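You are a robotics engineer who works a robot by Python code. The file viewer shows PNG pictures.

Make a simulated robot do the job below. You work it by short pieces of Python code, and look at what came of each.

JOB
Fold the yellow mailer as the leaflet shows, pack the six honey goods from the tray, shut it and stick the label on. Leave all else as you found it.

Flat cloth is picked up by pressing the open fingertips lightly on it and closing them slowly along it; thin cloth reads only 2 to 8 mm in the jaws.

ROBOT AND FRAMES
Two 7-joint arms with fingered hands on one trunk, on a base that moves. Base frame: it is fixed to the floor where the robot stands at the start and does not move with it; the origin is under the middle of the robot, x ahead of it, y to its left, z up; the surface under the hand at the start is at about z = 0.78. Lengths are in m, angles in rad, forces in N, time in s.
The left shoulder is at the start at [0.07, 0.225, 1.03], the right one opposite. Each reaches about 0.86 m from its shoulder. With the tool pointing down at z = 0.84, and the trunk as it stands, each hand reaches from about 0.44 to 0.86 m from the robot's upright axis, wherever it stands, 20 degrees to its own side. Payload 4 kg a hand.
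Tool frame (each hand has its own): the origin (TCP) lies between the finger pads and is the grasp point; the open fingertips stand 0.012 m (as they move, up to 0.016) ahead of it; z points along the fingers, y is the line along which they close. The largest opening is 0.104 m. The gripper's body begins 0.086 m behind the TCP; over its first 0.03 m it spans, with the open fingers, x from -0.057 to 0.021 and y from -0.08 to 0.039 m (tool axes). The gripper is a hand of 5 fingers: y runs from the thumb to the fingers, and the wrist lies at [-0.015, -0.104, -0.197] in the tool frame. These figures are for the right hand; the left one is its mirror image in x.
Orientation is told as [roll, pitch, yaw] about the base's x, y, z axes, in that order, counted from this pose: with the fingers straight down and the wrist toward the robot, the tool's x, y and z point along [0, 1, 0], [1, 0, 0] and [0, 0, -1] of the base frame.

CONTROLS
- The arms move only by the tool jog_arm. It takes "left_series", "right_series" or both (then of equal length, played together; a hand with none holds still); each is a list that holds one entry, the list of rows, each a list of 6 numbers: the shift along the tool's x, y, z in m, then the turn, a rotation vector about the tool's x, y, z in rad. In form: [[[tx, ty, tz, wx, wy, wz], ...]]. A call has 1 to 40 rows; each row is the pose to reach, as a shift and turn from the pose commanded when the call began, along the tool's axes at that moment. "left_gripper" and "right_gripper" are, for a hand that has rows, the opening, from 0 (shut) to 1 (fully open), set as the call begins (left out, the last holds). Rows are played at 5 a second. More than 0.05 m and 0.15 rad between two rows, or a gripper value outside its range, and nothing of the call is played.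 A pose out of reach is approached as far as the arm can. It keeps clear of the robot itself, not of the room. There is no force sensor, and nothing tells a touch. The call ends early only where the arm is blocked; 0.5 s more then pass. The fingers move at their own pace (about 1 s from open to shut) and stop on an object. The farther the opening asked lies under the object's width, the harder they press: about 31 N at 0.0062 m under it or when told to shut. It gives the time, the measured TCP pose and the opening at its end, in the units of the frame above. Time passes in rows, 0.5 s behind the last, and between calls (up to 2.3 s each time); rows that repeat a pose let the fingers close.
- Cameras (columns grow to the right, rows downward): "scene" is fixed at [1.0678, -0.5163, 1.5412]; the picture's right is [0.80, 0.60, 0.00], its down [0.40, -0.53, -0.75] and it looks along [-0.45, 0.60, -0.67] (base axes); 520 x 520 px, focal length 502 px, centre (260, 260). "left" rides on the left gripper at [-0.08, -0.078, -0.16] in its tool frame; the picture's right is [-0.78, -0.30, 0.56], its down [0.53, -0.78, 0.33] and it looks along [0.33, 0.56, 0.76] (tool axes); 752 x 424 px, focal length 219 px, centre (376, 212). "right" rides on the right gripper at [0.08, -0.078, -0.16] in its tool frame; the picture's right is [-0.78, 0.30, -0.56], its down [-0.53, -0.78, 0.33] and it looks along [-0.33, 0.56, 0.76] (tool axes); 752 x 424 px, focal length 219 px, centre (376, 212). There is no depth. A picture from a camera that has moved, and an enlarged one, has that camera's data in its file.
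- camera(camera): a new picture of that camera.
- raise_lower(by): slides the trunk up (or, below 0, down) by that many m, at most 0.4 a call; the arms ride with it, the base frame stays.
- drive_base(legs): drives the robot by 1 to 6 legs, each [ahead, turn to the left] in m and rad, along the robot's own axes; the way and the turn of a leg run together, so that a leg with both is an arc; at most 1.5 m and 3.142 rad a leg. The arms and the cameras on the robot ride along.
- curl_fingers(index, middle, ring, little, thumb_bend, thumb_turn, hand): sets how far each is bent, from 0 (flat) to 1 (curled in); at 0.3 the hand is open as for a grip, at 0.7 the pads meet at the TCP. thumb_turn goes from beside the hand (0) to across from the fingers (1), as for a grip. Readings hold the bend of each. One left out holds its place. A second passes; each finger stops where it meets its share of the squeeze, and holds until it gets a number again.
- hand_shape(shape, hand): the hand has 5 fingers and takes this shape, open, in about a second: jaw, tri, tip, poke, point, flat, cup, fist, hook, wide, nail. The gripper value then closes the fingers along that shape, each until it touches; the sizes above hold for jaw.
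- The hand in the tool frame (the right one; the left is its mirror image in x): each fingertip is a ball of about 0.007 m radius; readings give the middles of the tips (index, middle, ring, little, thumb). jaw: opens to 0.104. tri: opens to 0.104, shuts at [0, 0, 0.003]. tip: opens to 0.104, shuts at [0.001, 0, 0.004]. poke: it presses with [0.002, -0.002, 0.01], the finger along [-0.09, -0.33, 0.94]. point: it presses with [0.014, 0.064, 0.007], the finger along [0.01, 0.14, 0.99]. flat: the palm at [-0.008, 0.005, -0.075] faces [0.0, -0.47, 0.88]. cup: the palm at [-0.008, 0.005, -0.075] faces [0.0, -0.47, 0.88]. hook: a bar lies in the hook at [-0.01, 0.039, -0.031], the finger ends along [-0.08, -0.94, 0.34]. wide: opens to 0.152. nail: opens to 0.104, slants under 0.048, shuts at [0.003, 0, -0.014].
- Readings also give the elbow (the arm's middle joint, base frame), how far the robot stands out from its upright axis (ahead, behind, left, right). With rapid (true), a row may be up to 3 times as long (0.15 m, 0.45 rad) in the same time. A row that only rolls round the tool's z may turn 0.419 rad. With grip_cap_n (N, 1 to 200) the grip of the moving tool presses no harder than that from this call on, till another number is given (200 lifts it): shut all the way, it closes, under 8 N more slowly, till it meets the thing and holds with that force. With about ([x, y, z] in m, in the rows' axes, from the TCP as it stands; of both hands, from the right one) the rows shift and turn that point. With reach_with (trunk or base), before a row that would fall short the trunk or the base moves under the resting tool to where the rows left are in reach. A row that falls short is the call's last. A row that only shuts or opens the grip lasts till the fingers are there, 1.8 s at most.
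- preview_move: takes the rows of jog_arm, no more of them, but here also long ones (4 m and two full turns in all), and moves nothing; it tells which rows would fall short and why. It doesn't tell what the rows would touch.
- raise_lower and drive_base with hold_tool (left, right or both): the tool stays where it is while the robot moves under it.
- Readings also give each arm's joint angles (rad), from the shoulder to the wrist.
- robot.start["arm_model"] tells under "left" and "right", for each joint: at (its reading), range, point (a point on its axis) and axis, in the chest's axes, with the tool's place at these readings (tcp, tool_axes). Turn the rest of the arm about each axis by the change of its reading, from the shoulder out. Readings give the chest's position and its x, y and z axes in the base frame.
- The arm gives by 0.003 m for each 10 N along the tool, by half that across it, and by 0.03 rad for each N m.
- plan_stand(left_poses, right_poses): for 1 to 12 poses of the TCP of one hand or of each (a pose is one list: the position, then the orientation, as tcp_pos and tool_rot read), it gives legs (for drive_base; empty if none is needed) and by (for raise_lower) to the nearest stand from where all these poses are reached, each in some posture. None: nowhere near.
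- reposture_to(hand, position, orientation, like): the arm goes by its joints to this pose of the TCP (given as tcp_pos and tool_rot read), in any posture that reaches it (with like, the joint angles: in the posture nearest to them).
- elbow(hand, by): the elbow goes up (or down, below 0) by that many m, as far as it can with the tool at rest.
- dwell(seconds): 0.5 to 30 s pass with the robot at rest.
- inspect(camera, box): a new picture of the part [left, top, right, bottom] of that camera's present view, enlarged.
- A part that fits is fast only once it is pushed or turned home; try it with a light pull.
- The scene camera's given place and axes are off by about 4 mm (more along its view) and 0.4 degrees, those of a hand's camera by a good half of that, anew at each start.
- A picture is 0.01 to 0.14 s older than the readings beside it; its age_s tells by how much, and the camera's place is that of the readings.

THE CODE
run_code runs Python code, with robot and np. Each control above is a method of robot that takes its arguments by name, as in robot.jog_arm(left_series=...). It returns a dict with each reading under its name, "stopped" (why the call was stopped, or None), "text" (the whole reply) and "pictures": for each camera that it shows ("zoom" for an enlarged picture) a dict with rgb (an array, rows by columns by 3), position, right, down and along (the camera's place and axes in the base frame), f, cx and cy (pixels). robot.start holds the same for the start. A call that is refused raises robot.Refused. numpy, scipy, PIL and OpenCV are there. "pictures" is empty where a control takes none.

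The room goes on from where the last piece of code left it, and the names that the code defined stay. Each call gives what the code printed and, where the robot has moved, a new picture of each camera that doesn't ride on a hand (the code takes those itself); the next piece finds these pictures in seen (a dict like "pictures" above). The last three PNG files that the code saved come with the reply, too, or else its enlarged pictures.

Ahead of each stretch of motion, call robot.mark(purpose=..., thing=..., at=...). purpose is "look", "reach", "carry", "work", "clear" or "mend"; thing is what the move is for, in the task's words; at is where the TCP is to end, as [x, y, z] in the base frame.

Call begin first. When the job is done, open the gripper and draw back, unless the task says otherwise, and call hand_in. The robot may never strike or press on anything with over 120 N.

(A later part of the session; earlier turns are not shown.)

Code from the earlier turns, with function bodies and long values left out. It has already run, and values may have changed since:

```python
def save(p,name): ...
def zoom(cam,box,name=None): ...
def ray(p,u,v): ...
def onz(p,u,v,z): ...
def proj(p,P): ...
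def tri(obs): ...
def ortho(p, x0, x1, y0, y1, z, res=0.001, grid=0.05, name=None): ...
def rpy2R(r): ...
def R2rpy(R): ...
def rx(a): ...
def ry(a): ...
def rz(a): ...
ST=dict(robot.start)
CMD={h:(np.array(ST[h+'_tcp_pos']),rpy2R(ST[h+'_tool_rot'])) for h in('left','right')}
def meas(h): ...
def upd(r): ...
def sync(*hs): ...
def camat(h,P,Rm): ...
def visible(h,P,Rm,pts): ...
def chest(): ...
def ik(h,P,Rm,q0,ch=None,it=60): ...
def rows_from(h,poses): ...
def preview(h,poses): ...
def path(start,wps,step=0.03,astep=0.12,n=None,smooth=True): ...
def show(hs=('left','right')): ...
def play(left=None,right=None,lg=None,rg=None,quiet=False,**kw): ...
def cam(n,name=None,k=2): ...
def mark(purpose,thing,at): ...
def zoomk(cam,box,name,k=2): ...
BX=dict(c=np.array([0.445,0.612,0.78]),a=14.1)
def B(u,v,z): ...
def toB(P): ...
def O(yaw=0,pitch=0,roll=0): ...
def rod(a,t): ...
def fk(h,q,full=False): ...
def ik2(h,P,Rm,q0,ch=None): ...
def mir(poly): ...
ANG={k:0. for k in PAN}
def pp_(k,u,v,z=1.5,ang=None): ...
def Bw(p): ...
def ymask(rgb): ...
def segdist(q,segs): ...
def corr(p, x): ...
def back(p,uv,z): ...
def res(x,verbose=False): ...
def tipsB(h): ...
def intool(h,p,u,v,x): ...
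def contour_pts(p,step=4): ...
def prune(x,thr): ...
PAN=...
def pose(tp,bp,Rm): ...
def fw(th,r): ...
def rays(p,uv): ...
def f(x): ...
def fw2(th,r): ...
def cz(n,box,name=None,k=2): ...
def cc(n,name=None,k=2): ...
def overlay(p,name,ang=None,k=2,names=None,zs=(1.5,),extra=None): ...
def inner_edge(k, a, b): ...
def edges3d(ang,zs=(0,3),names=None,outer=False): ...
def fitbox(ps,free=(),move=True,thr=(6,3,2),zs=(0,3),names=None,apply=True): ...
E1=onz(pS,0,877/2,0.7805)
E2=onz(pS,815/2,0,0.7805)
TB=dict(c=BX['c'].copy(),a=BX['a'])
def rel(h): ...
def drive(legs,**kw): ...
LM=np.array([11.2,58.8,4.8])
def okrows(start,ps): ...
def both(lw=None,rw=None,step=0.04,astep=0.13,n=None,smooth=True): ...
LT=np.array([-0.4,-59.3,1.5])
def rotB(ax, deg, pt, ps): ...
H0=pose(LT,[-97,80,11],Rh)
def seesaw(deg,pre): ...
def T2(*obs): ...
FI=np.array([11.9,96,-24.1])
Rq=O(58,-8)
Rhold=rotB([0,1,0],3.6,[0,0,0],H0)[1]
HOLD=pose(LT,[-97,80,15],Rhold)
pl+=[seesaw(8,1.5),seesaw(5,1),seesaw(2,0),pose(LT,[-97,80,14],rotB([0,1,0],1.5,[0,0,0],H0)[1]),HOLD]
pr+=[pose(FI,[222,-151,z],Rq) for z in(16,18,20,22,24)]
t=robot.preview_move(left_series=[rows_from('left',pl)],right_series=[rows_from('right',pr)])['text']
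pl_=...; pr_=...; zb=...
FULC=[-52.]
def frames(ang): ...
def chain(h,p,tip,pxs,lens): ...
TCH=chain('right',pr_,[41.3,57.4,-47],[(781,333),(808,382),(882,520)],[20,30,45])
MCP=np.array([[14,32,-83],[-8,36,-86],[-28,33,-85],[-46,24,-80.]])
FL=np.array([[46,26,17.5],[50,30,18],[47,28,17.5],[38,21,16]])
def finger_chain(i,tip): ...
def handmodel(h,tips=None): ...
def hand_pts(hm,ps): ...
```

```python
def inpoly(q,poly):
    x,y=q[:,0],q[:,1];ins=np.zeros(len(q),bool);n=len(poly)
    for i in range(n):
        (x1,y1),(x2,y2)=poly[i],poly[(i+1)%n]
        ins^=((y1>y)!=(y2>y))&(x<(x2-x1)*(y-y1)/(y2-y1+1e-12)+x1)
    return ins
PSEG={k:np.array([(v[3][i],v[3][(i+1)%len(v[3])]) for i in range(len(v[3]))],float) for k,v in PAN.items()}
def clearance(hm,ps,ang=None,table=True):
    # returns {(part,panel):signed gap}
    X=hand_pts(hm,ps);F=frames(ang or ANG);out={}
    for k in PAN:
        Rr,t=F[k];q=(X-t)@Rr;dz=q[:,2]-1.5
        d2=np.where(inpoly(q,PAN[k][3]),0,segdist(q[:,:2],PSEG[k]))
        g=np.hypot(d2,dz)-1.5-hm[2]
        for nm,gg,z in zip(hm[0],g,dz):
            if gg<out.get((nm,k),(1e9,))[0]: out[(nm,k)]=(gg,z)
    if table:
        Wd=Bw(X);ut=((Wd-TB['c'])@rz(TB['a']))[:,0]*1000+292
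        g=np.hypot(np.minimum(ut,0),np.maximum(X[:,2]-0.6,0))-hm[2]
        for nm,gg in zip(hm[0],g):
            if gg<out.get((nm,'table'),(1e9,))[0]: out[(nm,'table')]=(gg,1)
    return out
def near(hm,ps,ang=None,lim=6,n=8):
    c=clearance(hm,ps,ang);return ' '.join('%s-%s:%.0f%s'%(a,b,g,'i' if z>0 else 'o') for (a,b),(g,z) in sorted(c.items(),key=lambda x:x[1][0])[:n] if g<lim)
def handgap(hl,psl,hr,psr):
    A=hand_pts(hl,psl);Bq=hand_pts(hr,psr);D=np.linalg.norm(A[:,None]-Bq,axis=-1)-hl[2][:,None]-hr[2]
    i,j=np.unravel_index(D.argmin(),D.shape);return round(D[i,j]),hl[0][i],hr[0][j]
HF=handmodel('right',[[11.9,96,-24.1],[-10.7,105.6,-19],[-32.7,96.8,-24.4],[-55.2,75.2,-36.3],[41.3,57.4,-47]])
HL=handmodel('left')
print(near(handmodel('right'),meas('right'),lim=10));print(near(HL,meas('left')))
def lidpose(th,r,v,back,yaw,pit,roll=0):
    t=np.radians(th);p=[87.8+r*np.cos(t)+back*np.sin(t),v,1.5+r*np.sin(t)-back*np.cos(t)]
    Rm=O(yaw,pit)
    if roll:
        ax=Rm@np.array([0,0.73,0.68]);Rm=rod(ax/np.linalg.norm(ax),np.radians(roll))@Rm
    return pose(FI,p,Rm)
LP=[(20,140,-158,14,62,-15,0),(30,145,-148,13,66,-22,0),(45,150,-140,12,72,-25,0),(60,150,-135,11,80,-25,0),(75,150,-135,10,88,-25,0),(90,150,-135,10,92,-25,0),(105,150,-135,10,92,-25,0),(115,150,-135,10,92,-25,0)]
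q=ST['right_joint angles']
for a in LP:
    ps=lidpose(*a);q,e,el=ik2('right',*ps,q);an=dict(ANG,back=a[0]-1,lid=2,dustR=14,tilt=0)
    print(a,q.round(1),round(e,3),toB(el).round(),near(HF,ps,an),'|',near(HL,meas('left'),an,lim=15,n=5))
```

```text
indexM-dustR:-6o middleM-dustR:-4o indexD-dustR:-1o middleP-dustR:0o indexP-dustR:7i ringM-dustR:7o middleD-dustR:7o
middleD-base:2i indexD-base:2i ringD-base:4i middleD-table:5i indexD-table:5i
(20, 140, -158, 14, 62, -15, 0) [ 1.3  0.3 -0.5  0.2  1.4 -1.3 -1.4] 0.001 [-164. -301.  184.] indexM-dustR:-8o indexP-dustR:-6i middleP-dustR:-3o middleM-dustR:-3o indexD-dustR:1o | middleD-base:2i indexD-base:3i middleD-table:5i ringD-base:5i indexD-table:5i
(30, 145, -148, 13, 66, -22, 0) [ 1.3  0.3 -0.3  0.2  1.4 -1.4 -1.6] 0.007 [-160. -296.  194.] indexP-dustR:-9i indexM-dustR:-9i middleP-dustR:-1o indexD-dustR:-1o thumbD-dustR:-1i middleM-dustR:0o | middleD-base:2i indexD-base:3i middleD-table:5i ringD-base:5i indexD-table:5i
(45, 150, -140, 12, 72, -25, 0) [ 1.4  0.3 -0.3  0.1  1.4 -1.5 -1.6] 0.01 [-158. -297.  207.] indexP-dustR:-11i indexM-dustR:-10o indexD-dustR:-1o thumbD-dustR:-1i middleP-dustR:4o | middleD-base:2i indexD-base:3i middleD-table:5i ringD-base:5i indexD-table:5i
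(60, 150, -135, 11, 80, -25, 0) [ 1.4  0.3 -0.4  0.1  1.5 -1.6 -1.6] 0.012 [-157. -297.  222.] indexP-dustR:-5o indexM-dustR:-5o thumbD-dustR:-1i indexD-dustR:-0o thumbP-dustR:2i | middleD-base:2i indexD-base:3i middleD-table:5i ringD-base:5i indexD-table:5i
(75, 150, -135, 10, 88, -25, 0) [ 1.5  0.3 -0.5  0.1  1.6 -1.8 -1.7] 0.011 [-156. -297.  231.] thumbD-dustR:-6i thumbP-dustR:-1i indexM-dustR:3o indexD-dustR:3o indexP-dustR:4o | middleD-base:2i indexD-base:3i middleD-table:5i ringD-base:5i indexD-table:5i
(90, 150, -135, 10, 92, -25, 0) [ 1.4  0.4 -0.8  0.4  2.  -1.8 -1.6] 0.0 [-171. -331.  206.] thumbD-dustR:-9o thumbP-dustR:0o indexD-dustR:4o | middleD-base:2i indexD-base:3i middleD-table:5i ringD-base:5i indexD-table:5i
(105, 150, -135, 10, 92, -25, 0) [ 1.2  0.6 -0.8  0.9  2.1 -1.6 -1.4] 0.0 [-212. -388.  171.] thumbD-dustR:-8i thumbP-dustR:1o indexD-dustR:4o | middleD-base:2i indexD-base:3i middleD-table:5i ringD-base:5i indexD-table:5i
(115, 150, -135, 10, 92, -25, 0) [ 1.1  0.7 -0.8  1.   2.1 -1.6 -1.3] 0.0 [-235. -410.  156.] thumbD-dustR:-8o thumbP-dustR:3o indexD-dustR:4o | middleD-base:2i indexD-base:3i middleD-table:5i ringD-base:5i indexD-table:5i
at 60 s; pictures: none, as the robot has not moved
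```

```python
LP=[(15,132,-162,14,58,-12,0),(22,135,-155,14,60,-16,0),(30,138,-148,13,62,-20,5),(40,140,-142,12,66,-20,8),(50,140,-138,11,70,-20,8),(60,140,-136,11,74,-20,8),(75,140,-135,10,78,-20,8),(90,140,-135,10,80,-20,8),(105,140,-135,10,77,-20,8),(115,140,-135,10,74,-20,8)]
q=ST['right_joint angles']
for a in LP:
    ps=lidpose(*a);q,e,el=ik2('right',*ps,q);an=dict(ANG,back=a[0]-1,lid=2,dustR=16,tilt=0)
    print(a,q.round(1),round(e,3),near(HF,ps,an,n=5))
pr=path(CMD['right'],[lidpose(*a) for a in LP[:5]],step=0.012,astep=0.08)
pl=path(CMD['left'],[(CMD['left'][0]-[0,0,0.002],CMD['left'][1])],n=2)
t=preview('right',pr);print(len(pr),t[:200])
if t.startswith('every'):
    play(left=pl,right=pr)
    print(tipsB('left').round(1),tipsB('right').round(1))
    zb=cz('scene',[150,50,380,240],'b.png');pr_=cc('right','a.png');pl_=cc('left','c.png')
```

```text
(15, 132, -162, 14, 58, -12, 0) [ 1.2  0.4 -0.7  0.6  1.6 -1.2 -1.2] 0.0 indexM-dustR:-5o middleP-dustR:-1o middleM-dustR:-1o indexP-dustR:1i indexD-dustR:2o
(22, 135, -155, 14, 60, -16, 0) [ 1.2  0.4 -0.6  0.6  1.6 -1.3 -1.3] 0.0 indexM-dustR:-7o indexP-dustR:-6i middleP-dustR:-1o middleM-dustR:-1o indexD-dustR:1o
(30, 138, -148, 13, 62, -20, 5) [ 1.2  0.4 -0.6  0.6  1.6 -1.3 -1.2] 0.0 indexP-dustR:-9i indexM-dustR:-9i indexD-dustR:-0o middleP-dustR:-0o middleM-dustR:2o
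(40, 140, -142, 12, 66, -20, 8) [ 1.2  0.4 -0.6  0.5  1.7 -1.4 -1.2] 0.0 indexM-dustR:-9o indexP-dustR:-9i indexD-dustR:-2o middleP-dustR:2o thumbD-dustR:5i
(50, 140, -138, 11, 70, -20, 8) [ 1.3  0.4 -0.7  0.6  1.7 -1.4 -1.2] 0.0 indexP-dustR:-10i indexM-dustR:-10i indexD-dustR:-2o middleP-dustR:4o
(60, 140, -136, 11, 74, -20, 8) [ 1.3  0.5 -0.7  0.6  1.8 -1.5 -1.2] 0.0 indexP-dustR:-9o indexM-dustR:-7o indexD-dustR:-0o
(75, 140, -135, 10, 78, -20, 8) [ 1.3  0.6 -0.8  0.8  1.9 -1.5 -1.1] 0.0 indexP-dustR:-2o indexM-dustR:-1o indexD-dustR:2o thumbP-dustR:4i thumbD-dustR:4i
(90, 140, -135, 10, 80, -20, 8) [ 1.2  0.7 -0.8  1.   2.  -1.5 -1.1] 0.0 thumbP-dustR:-1i thumbD-dustR:-1i indexD-dustR:4o indexM-dustR:5o
(105, 140, -135, 10, 77, -20, 8) [ 1.1  0.8 -0.7  1.3  2.  -1.4 -0.9] 0.0 thumbP-dustR:-5i thumbD-dustR:-5i indexD-dustR:4o
(115, 140, -135, 10, 74, -20, 8) [ 0.9  0.9 -0.6  1.5  1.9 -1.3 -0.8] 0.0 thumbP-dustR:-7i thumbD-dustR:-7i indexD-dustR:4o
8 every row is in reach
right fingertips at the last pose, as now bent (base frame): [[0.432, 0.475, 0.88], [0.455, 0.485, 0.879], [0.476, 0.473, 0.877], [0.495, 0.446, 0.878], [0.399, 0.436, 0.894]]
left tcp [0.1608 0.5878 0.7968] rpy [ -1.3   1.9 -15. ] err mm [3.1 1.6 5.3] deg [ 0.2 -1.3  0.4] gap 0.1034 q [ 0.91  0.47 -0.92  2.05  0.75 -1.59  0.66]
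right tcp [0.4265 0.3944 0.8256] rpy [  7.9 -19.4  80.2] err mm [-0.2  0.1 -0. ] deg [-0.2  0.1 -0.5] gap 0.0 q [ 1.44  0.55 -1.46  0.6   2.46 -1.25 -1.28]
[[  4.5  10.7  12. ]
 [ 13.3  23.8  11.3]
 [ 24.3  38.7  14.4]
 [ 30.8  52.2  33.3]
 [-91.9  77.5  17.5]] [[ 188.9 -139.9   99.9]
 [ 212.4 -137.    98.2]
 [ 227.8 -155.2   96.1]
 [ 238.9 -186.6   97.2]
 [ 143.6 -167.   113.7]]
at 63 s; pictures: scene, b.png, a.png, c.png
```

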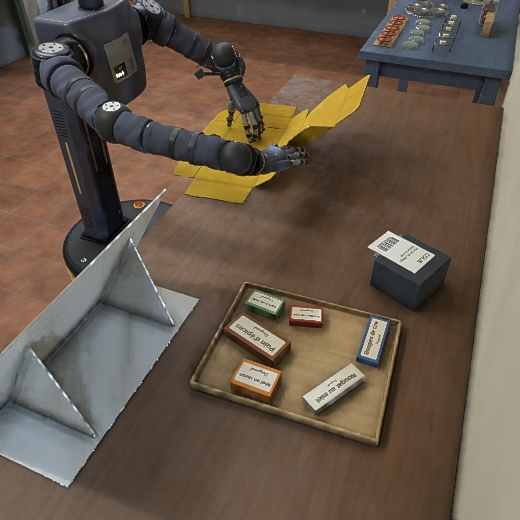

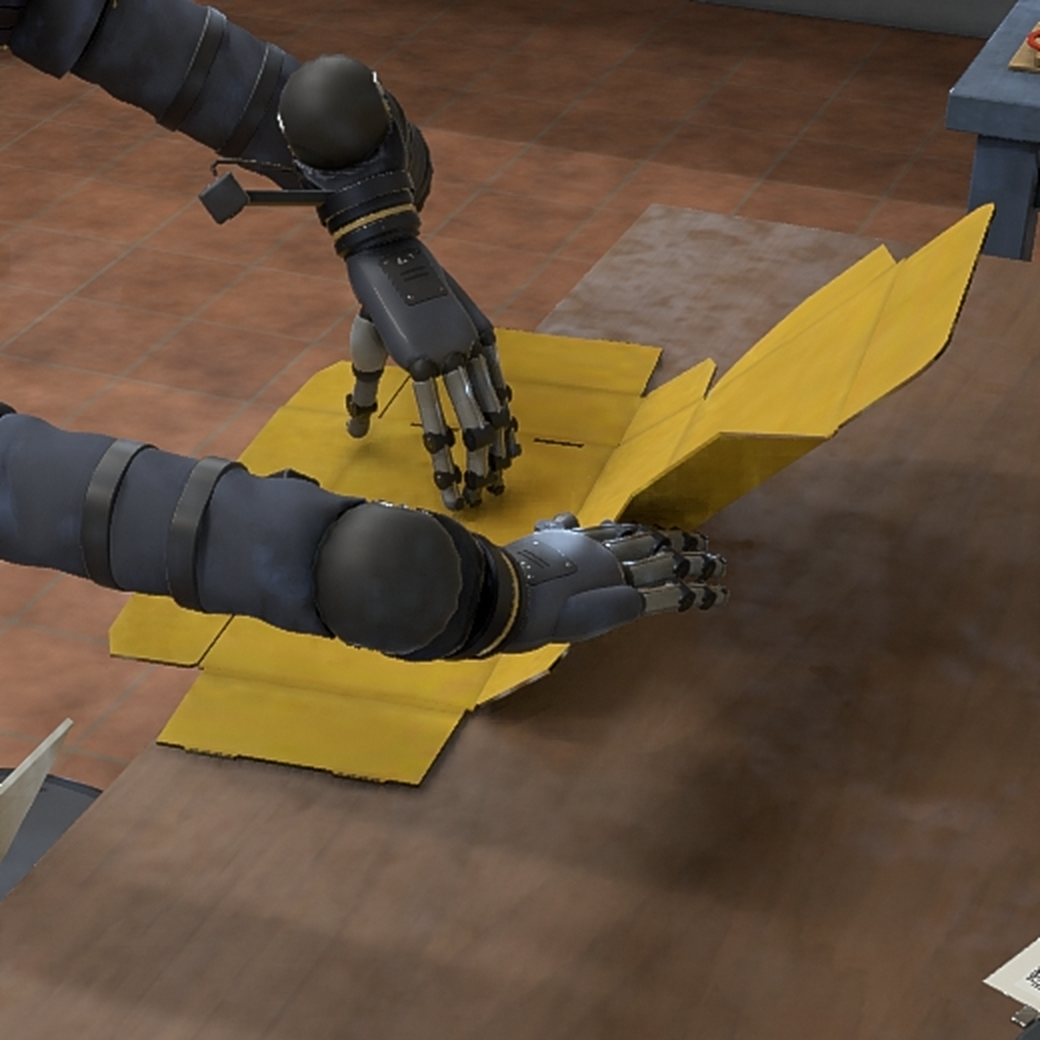

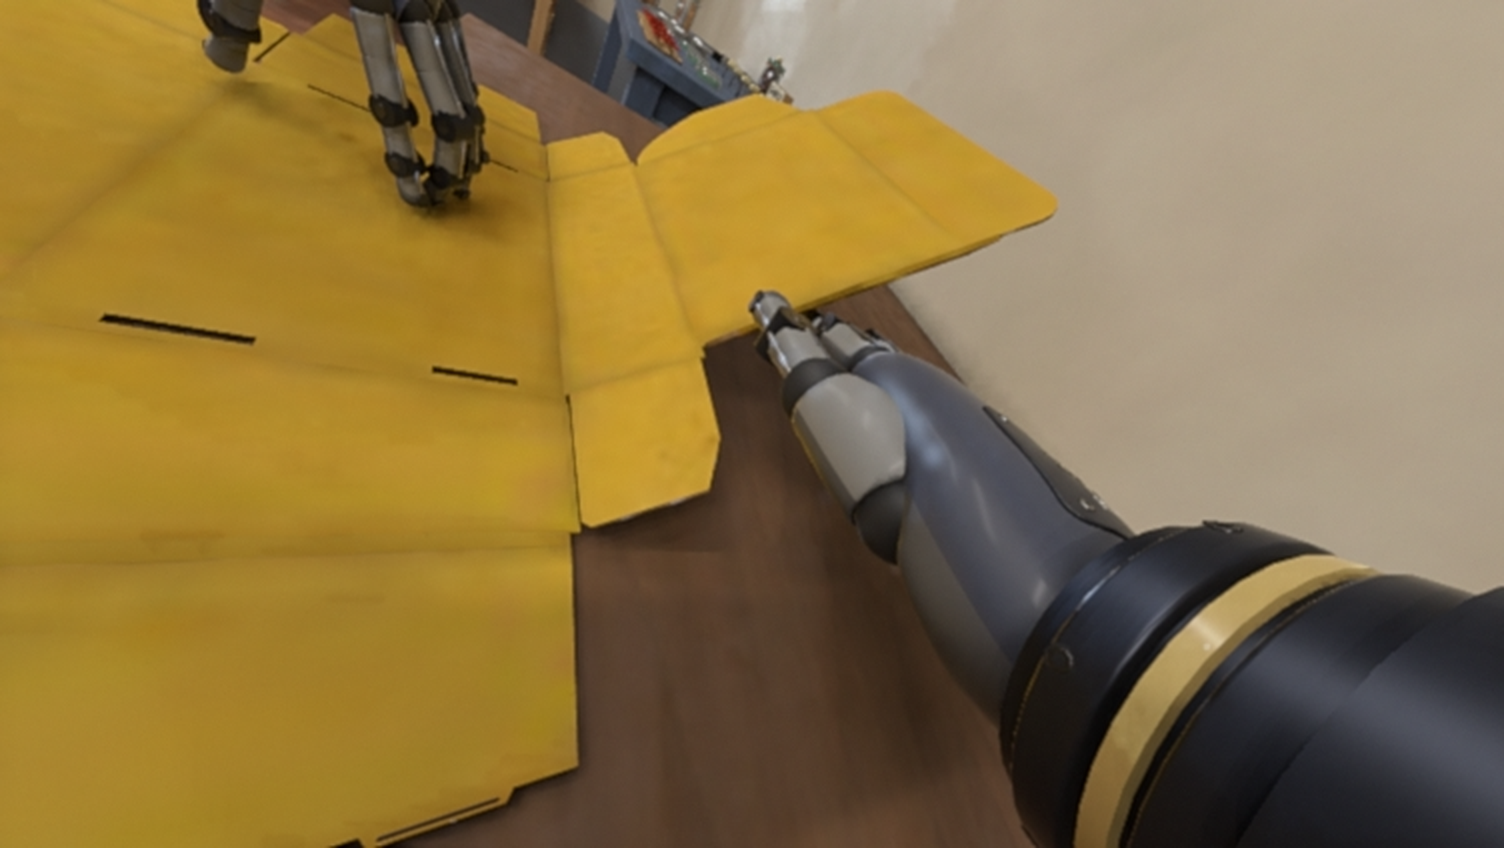

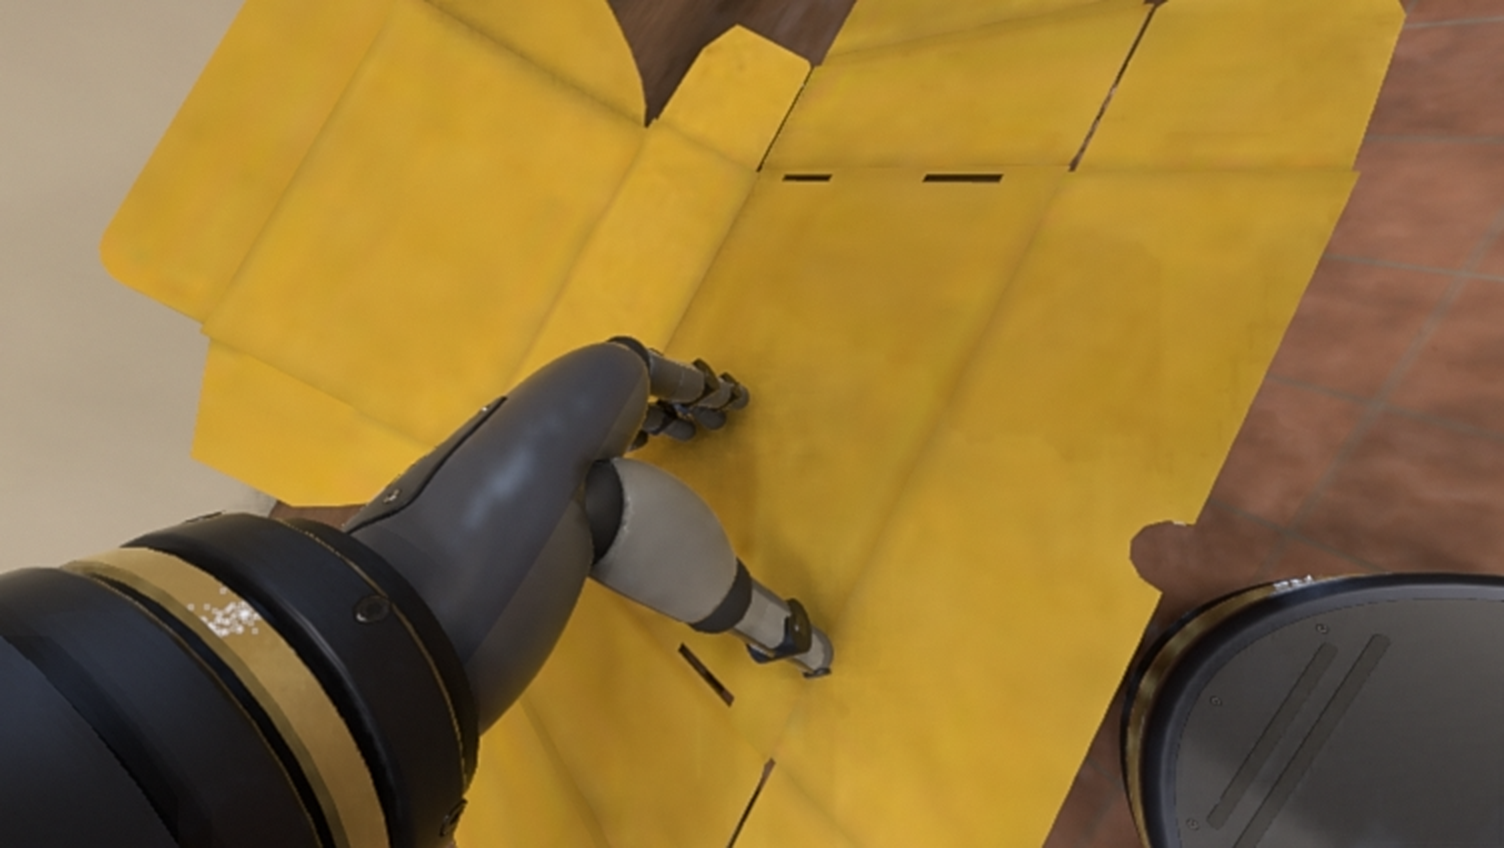

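```python
ANG.update(back=42,lid=4,dustR=38,tilt=0.3)
fitbox([zb,pr_,pl_],free=('back','lid','dustR'),thr=(20,12,6,3,2),zs=(3,))
overlay(zb,'a.png',zs=(3,));overlay(pl_,'b.png',zs=(3,));print(BX,toB(E1),toB(E2))
print(tipsB('left').round(1),tipsB('right').round(1),np.array(ST['right_fingertips'])*1000);print(near(handmodel('right'),meas('right'),lim=12))
```

```text
fit dxy,da [ 2.09 -1.25  3.49] {'back': 37.8, 'lid': 4.4, 'dustR': 42.8} n [253, 125, 275] of [440, 404, 444] med 0.6
{'c': array([0.2157, 0.5544, 0.7802]), 'a': np.float64(20.04920950721791)} [ -74.3478 -198.0953    0.3   ] [-22.3452 331.0183   0.3   ]
[[  3.6  12.3  12. ]
 [ 13.2  24.9  11.3]
 [ 25.1  39.1  14.4]
 [ 32.4  52.1  33.3]
 [-88.6  84.9  17.5]] [[ 178.5 -149.3   99.9]
 [ 202.1 -147.8   98.2]
 [ 216.3 -166.9   96.1]
 [ 225.5 -199.    97.2]
 [ 131.6 -173.6  113.7]] [[  9.2  94.7 -23.4]
 [-11.2 106.4 -20.2]
 [-32.7  96.8 -24.4]
 [-55.2  75.2 -36.3]
 [ 41.3  57.4 -47. ]]
indexM-dustR:-6o indexD-dustR:-6o indexP-dustR:-1o middleM-dustR:7o middleD-dustR:7o middleP-dustR:9o
at 63 s; pictures: a.png, b.png
```

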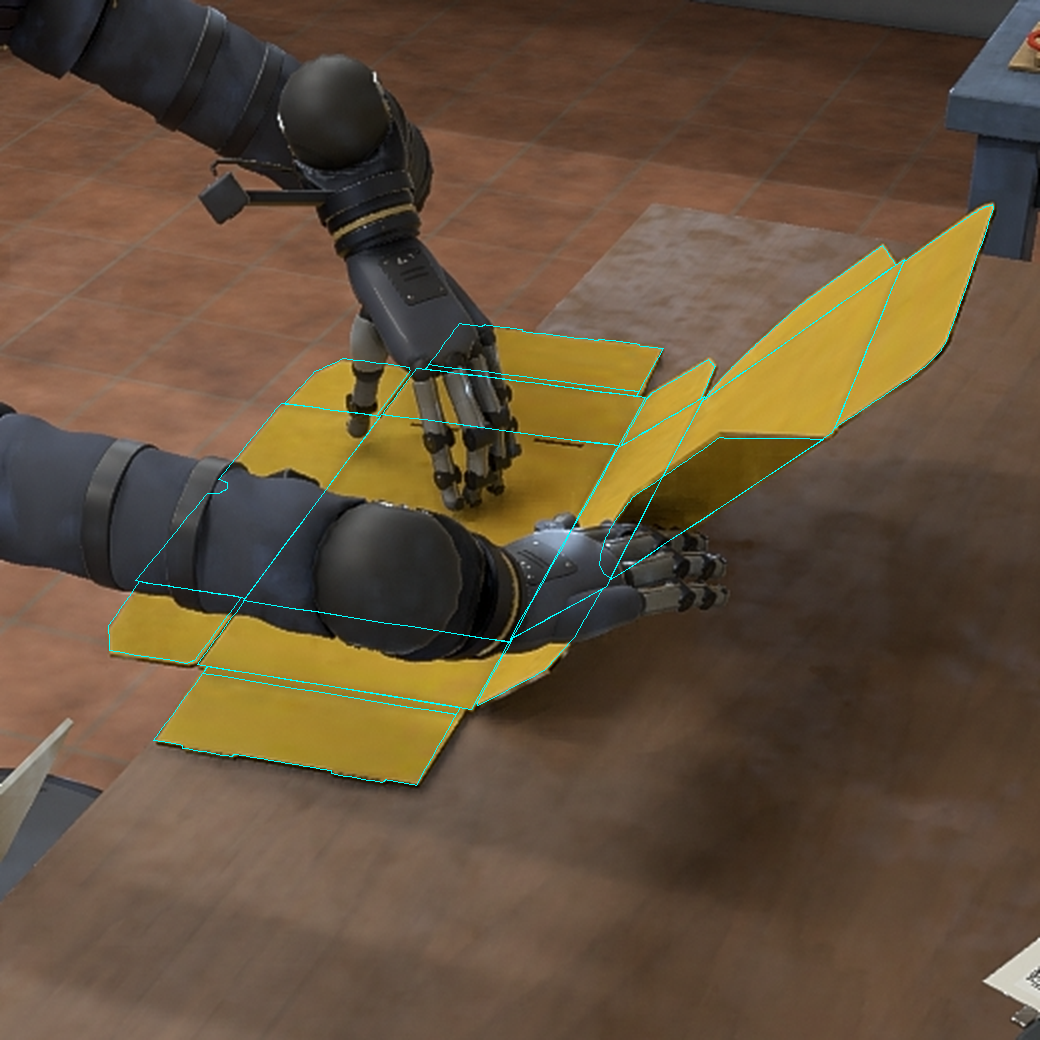

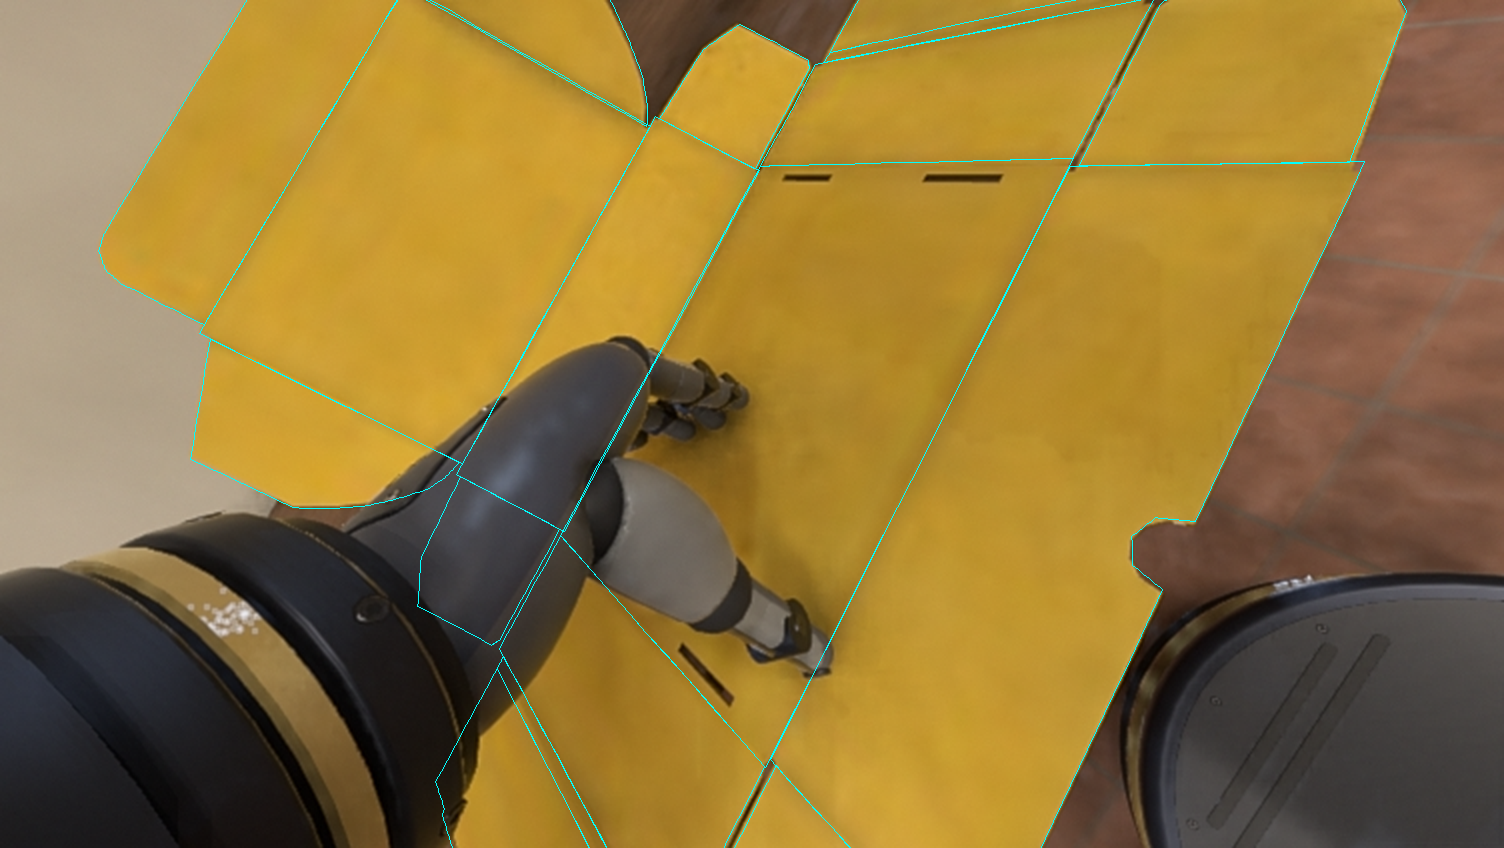

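```python
LP=[(48,135,-140,9,65,-20,8),(56,135,-132,9,68,-20,8),(66,135,-126,9,70,-20,8),(76,135,-124,9,72,-20,8)]
q=ST['right_joint angles']
for a in LP:
    ps=lidpose(*a);q,e,el=ik2('right',*ps,q);an=dict(ANG,back=a[0]-3,lid=4,dustR=35,tilt=0)
    print(a,q.round(1),round(e,3),near(HF,ps,an,n=5))
pr=path(CMD['right'],[lidpose(*a) for a in LP],step=0.012,astep=0.08)
P,Rm=rotB([0,1,0],-3.3,[13,25,5],CMD['left']);HOLD=(P-[0,0,0.002],Rm)
print(toB(HOLD[0]+HOLD[1]@LM/1000),toB(HOLD[0]+HOLD[1]@LT/1000))
pl=path(CMD['left'],[HOLD],n=2)
t=preview('right',pr);print(len(pr),t[:100])
if t.startswith('every'):
    play(left=pl,right=pr)
    zb=cz('scene',[150,40,380,240]);pr_=cc('right');pl_=cc('left')
    ANG.update(back=72,lid=4,dustR=38,tilt=0)
    fitbox([zb,pr_,pl_],free=('back','lid','dustR'),thr=(25,12,6,3,2),zs=(0,3))
    overlay(zb,'a.png');overlay(pl_,'b.png');overlay(pr_,'c.png');print(BX,toB(E1),toB(E2))
    print(tipsB('left').round(1),tipsB('right').round(1))
```

```text
(48, 135, -140, 9, 65, -20, 8) [ 1.2  0.4 -0.7  0.6  1.7 -1.4 -1.2] 0.0 thumbD-dustR:-1i indexP-dustR:-0o indexM-dustR:-0o indexD-dustR:2o
(56, 135, -132, 9, 68, -20, 8) [ 1.3  0.4 -0.7  0.6  1.8 -1.4 -1.2] 0.0 indexP-dustR:-2o indexM-dustR:-2o indexD-dustR:-1o thumbD-dustR:-0i indexD-lid:2o
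(66, 135, -126, 9, 70, -20, 8) [ 1.2  0.5 -0.8  0.8  1.8 -1.4 -1.1] 0.0 indexM-dustR:-3o indexD-dustR:-3o indexP-dustR:-2o indexD-lid:-2o thumbP-dustR:-1i
(76, 135, -124, 9, 72, -20, 8) [ 1.2  0.6 -0.8  0.9  1.9 -1.4 -1.1] 0.0 thumbP-dustR:-5i thumbD-dustR:-5i indexD-dustR:-3o indexD-lid:-2o indexM-dustR:-2o
[10.4629 24.7266  0.7705] [-92.4513  83.7554   4.933 ]
7 every row is in reach
right fingertips at the last pose, as now bent (base frame): [[0.381, 0.482, 0
left tcp [0.1581 0.5876 0.7936] rpy [  0.3  -0.7 -14.8] err mm [0.7 1.5 7.4] deg [-0.1 -1.2  0.6] gap 0.1039 q [ 0.89  0.48 -0.94  2.09  0.68 -1.57  0.68]
right tcp [0.3827 0.4007 0.8556] rpy [  8.2 -19.9  85.5] err mm [-0.   0.7  1.3] deg [ 0.3  0.3 -0.7] gap 0.0 q [ 1.46  0.68 -1.44  0.9   2.43 -1.23 -1.18]
fit dxy,da [0.45 6.32 4.36] {'back': 65.7, 'lid': 2.6, 'dustR': 79.9} n [207, 308, 191] of [294, 517, 431] med 0.55
{'c': array([0.2161, 0.5608, 0.7802]), 'a': np.float64(24.406474538342373)} [ -92.2042 -197.4438    0.3   ] [ -0.1523 326.1896   0.3   ]
[[ -0.7   7.5  11.3]
 [ 10.6  20.2  10.3]
 [ 22.5  32.6  14.8]
 [ 29.7  45.3  34. ]
 [-87.5  86.5  11.5]] [[ 117.3 -139.1  134. ]
 [ 143.1 -139.3  129. ]
 [ 157.7 -158.1  126.7]
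 [ 167.5 -190.   127.4]
 [  73.1 -166.5  144.2]]
at 64 s; pictures: scene, a.png, b.png, c.png
```

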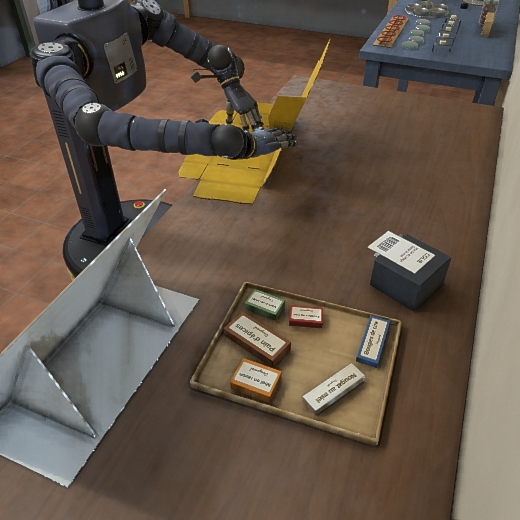

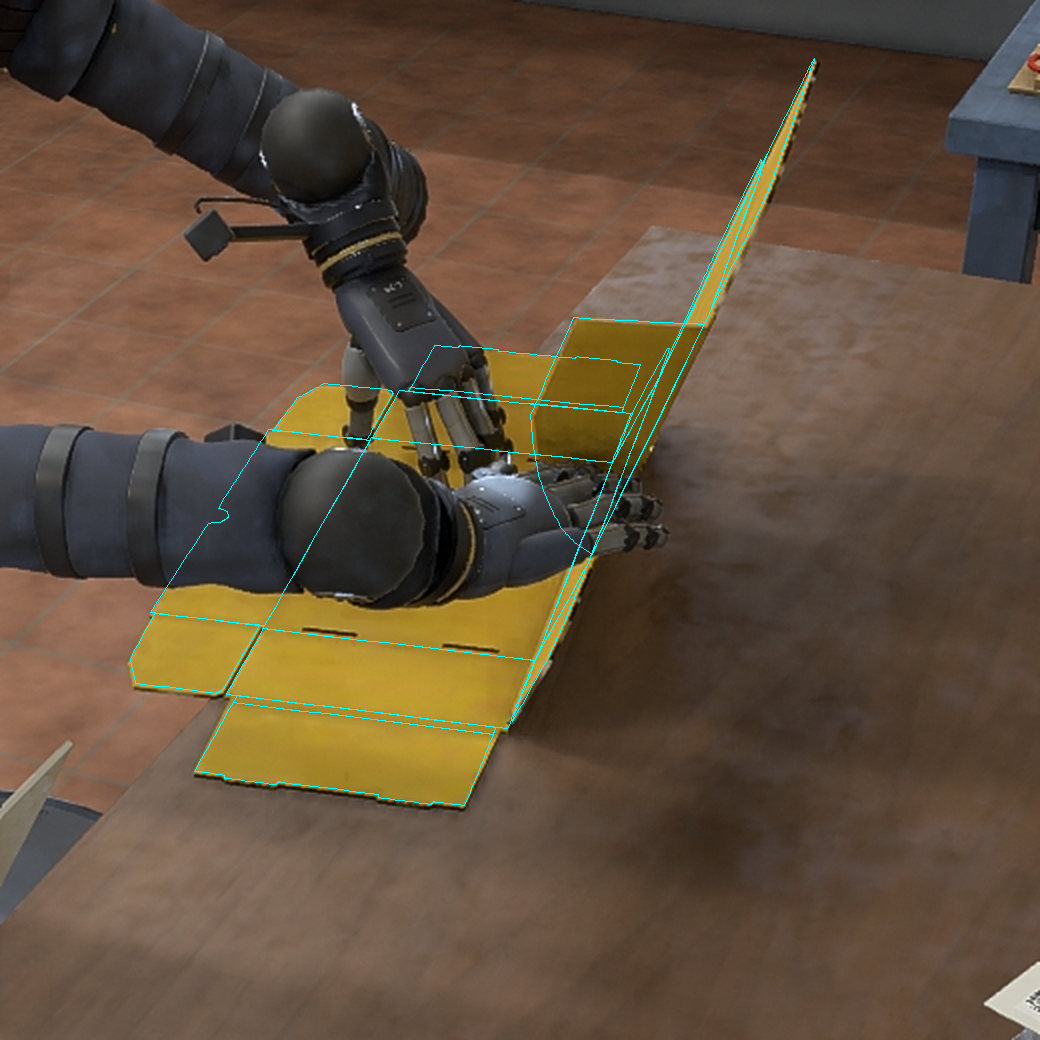

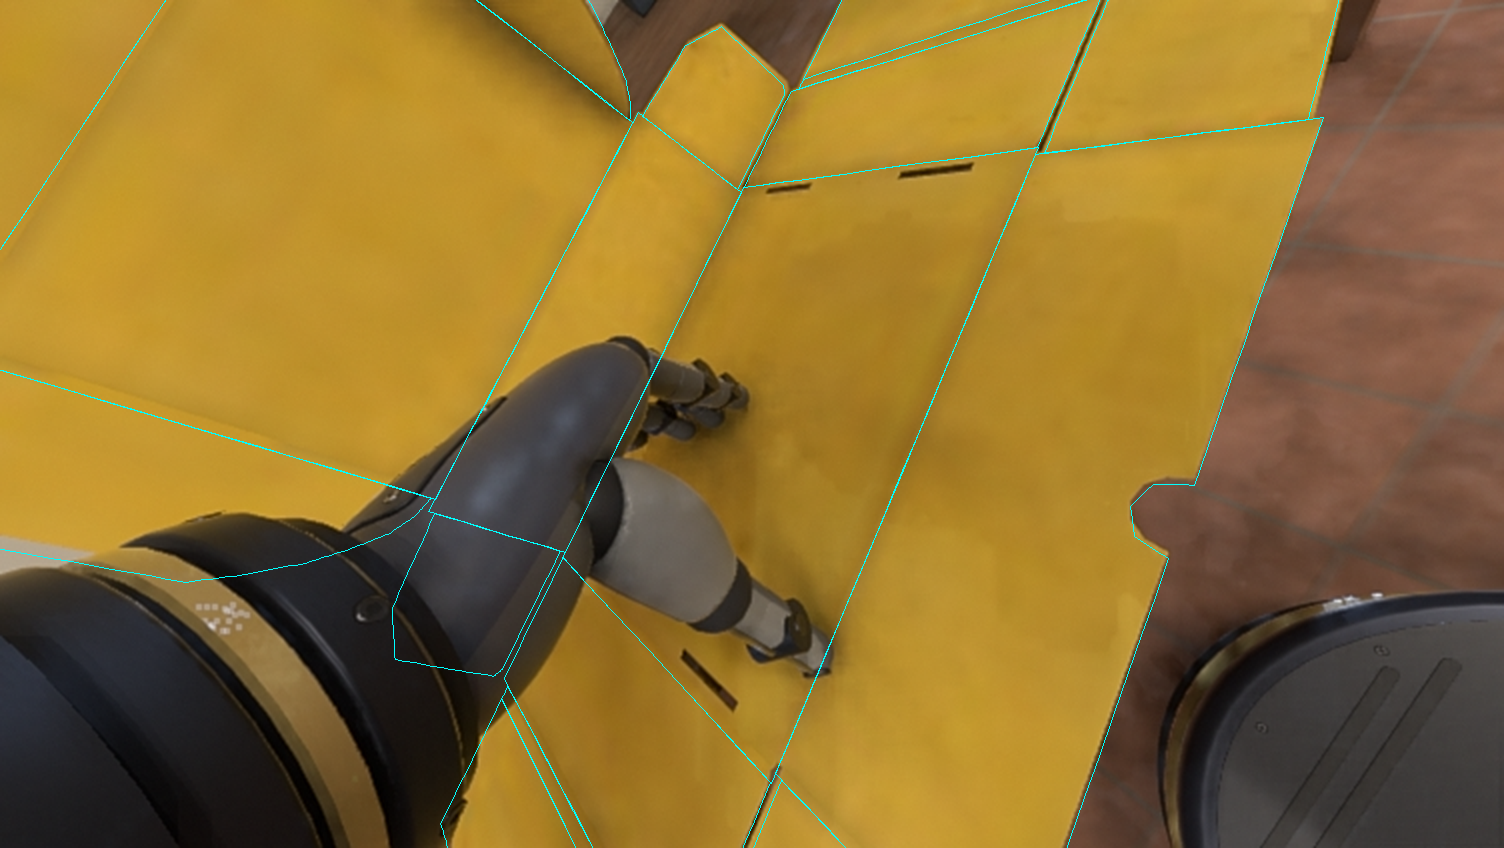

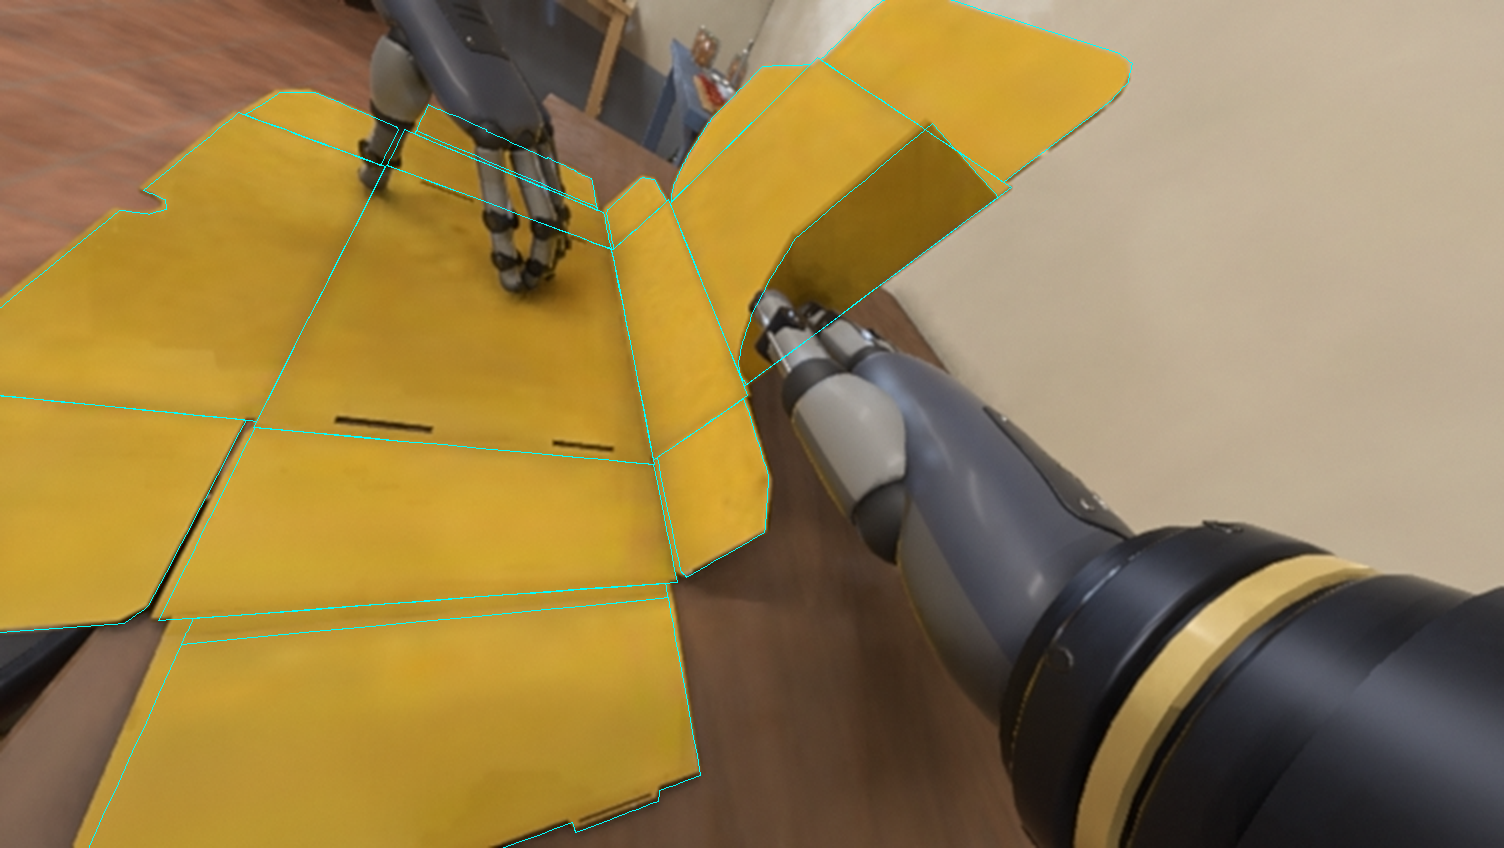

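```python
mark('mend','hook the fingers behind the lid',Bw([90,-110,140]))
r=upd(robot.curl_fingers(index=0.35,middle=0.35,ring=0.35,little=0.35,hand='right'))
print(np.array(ST['right_fingertips'])*1000,ST['right_bend']);show()
zb=cz('scene',[150,30,380,240]);pr_=cc('right');pl_=cc('left')
ANG.update(back=55,lid=0,dustR=65,tilt=0)
fitbox([zb,pr_,pl_],free=('back','lid','dustR'),thr=(40,25,12,6,3,2),zs=(0,3))
overlay(zb,'a.png');overlay(pr_,'c.png');print(BX,toB(E1),toB(E2));print(tipsB('right').round(1))
```

```text
[[  7.7  87.  -14.7]
 [-10.9  52.7   3.8]
 [-28.3  53.4  -0.3]
 [-47.7  50.4 -16.2]
 [ 40.3  55.9 -47.1]] [0.07, 0.35, 0.35, 0.36, 0.34, 0.18]
left tcp [0.1577 0.5876 0.7931] rpy [  0.4  -0.7 -14.8] err mm [0.3 1.5 6.9] deg [-0.  -1.2  0.6] gap 0.1036 q [ 0.89  0.48 -0.94  2.09  0.68 -1.57  0.68]
right tcp [0.3825 0.3994 0.8538] rpy [  8.  -19.8  86.3] err mm [-0.2 -0.6 -0.5] deg [0.2 0.1 0.1] gap 0.0402 q [ 1.46  0.67 -1.43  0.88  2.43 -1.24 -1.2 ]
fit dxy,da [-0.25  1.17 -0.27] {'back': 12.7, 'lid': 61.3, 'dustR': 93.9} n [145, 201, 165] of [326, 460, 396] med 0.49
{'c': array([0.2159, 0.5619, 0.7802]), 'a': np.float64(24.13472534456745)} [ -91.518  -199.0514    0.3   ] [ -1.9507 325.0127   0.3   ]
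[[ 116.3 -146.1  117.8]
 [ 118.6 -175.8   86.5]
 [ 134.4 -184.    88.3]
 [ 150.  -200.4   99.6]
 [  72.3 -170.   141.7]]
at 67 s; pictures: scene, a.png, c.png
```

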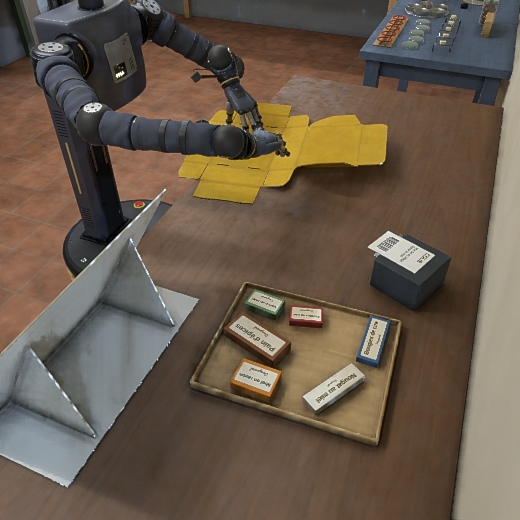

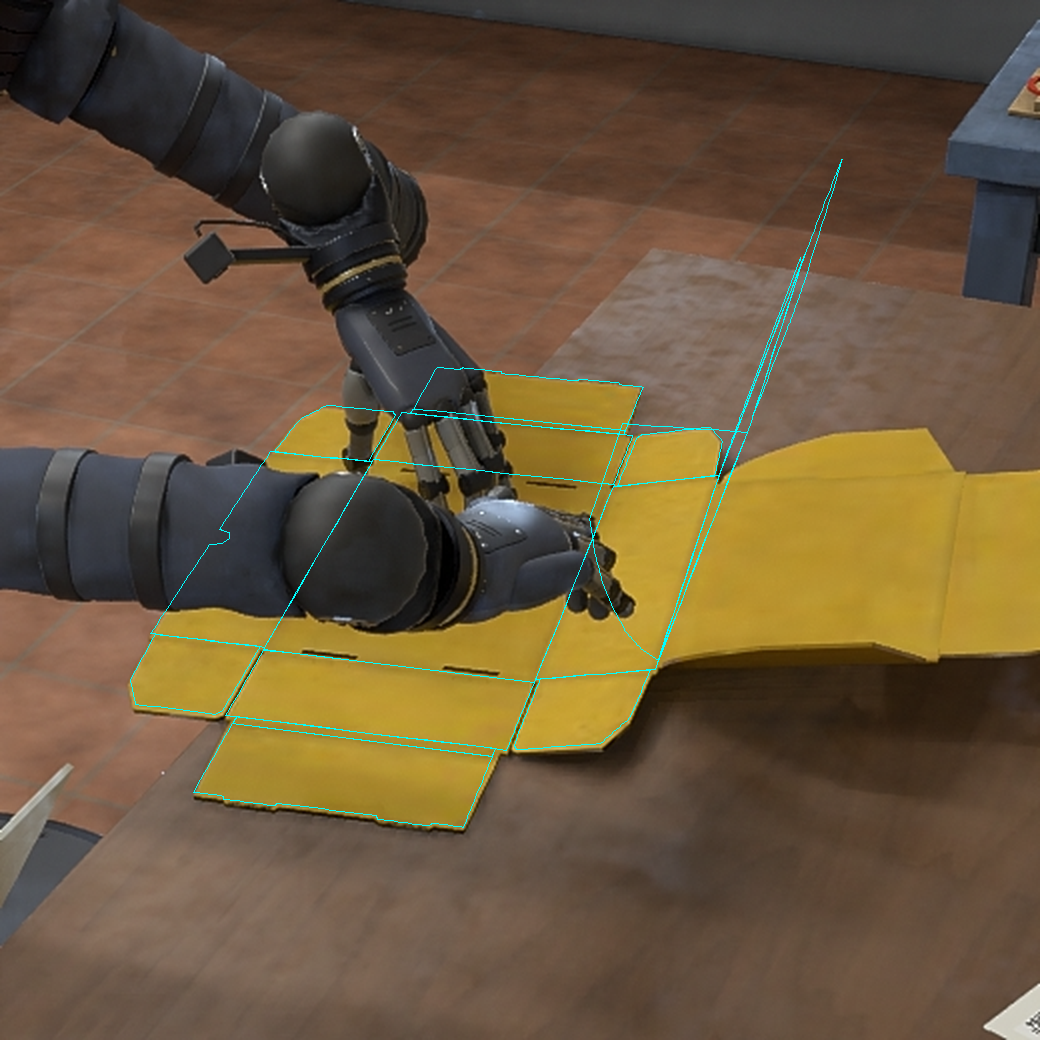

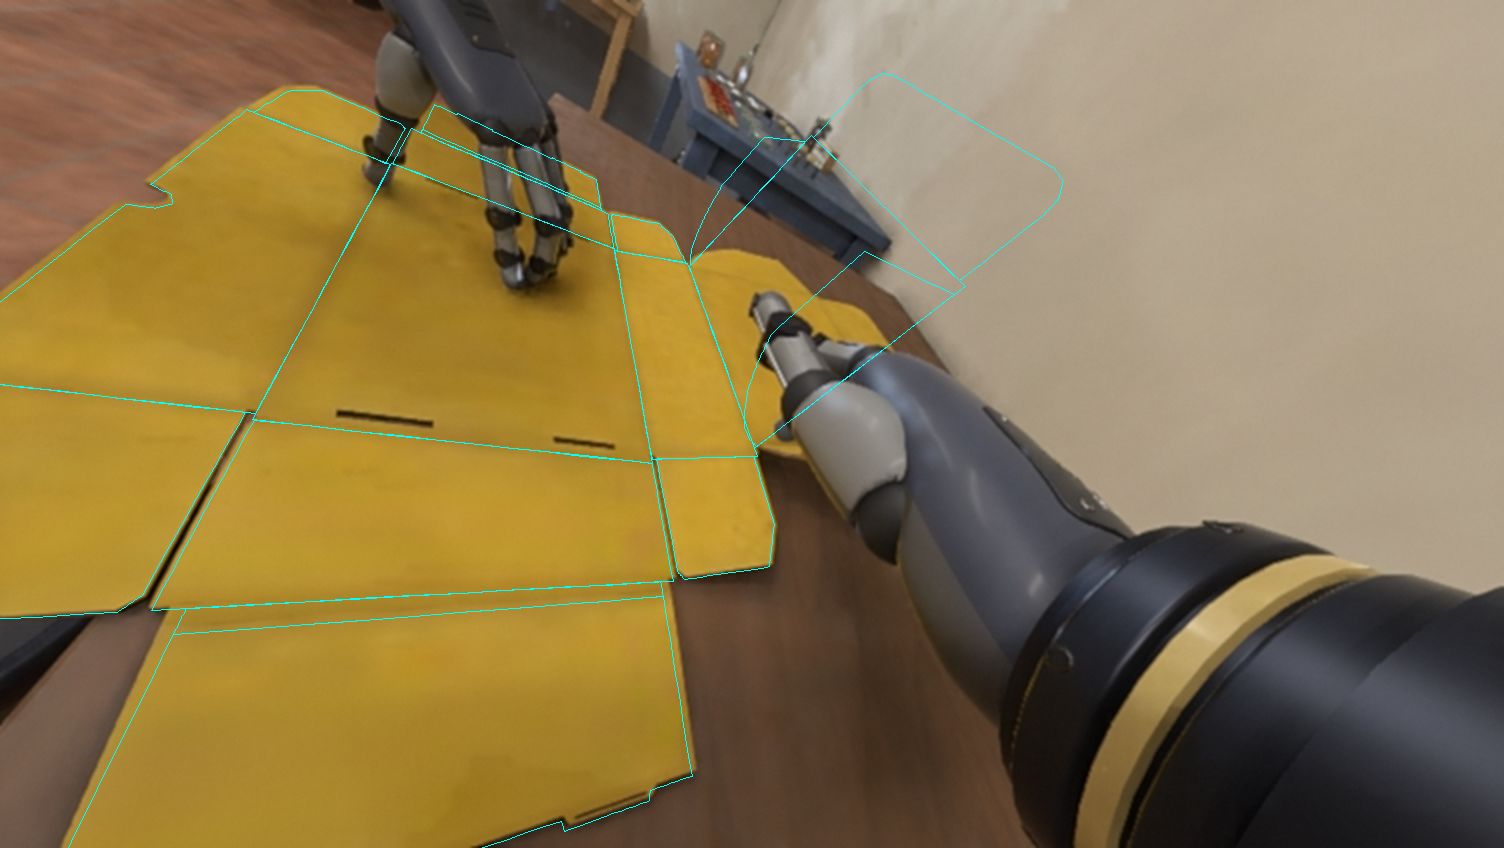

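```python
zb=cz('scene',[165,70,405,240])
ANG.update(back=12.7,lid=0,dustR=40,tilt=0)
fitbox([zb,pr_,pl_],free=('back','lid','dustR','tuck','dustL','front'),thr=(20,12,6,3,2),zs=(3,))
overlay(zb,'a.png',zs=(3,));overlay(pl_,'c.png',zs=(3,));print(BX,toB(E1),toB(E2))
```

```text
fit dxy,da [ 1.7  -3.06  0.18] {'back': 10.7, 'lid': -1.3, 'dustR': 36.9, 'tuck': -0.8, 'dustL': 0.2, 'front': 2.0} n [227, 157, 228] of [340, 460, 396] med 0.41
{'c': array([0.2176, 0.5589, 0.7802]), 'a': np.float64(24.314303378138224)} [ -92.4323 -195.2728    0.3   ] [ -1.2229 328.508    0.3   ]
at 67 s; pictures: a.png, c.png
```

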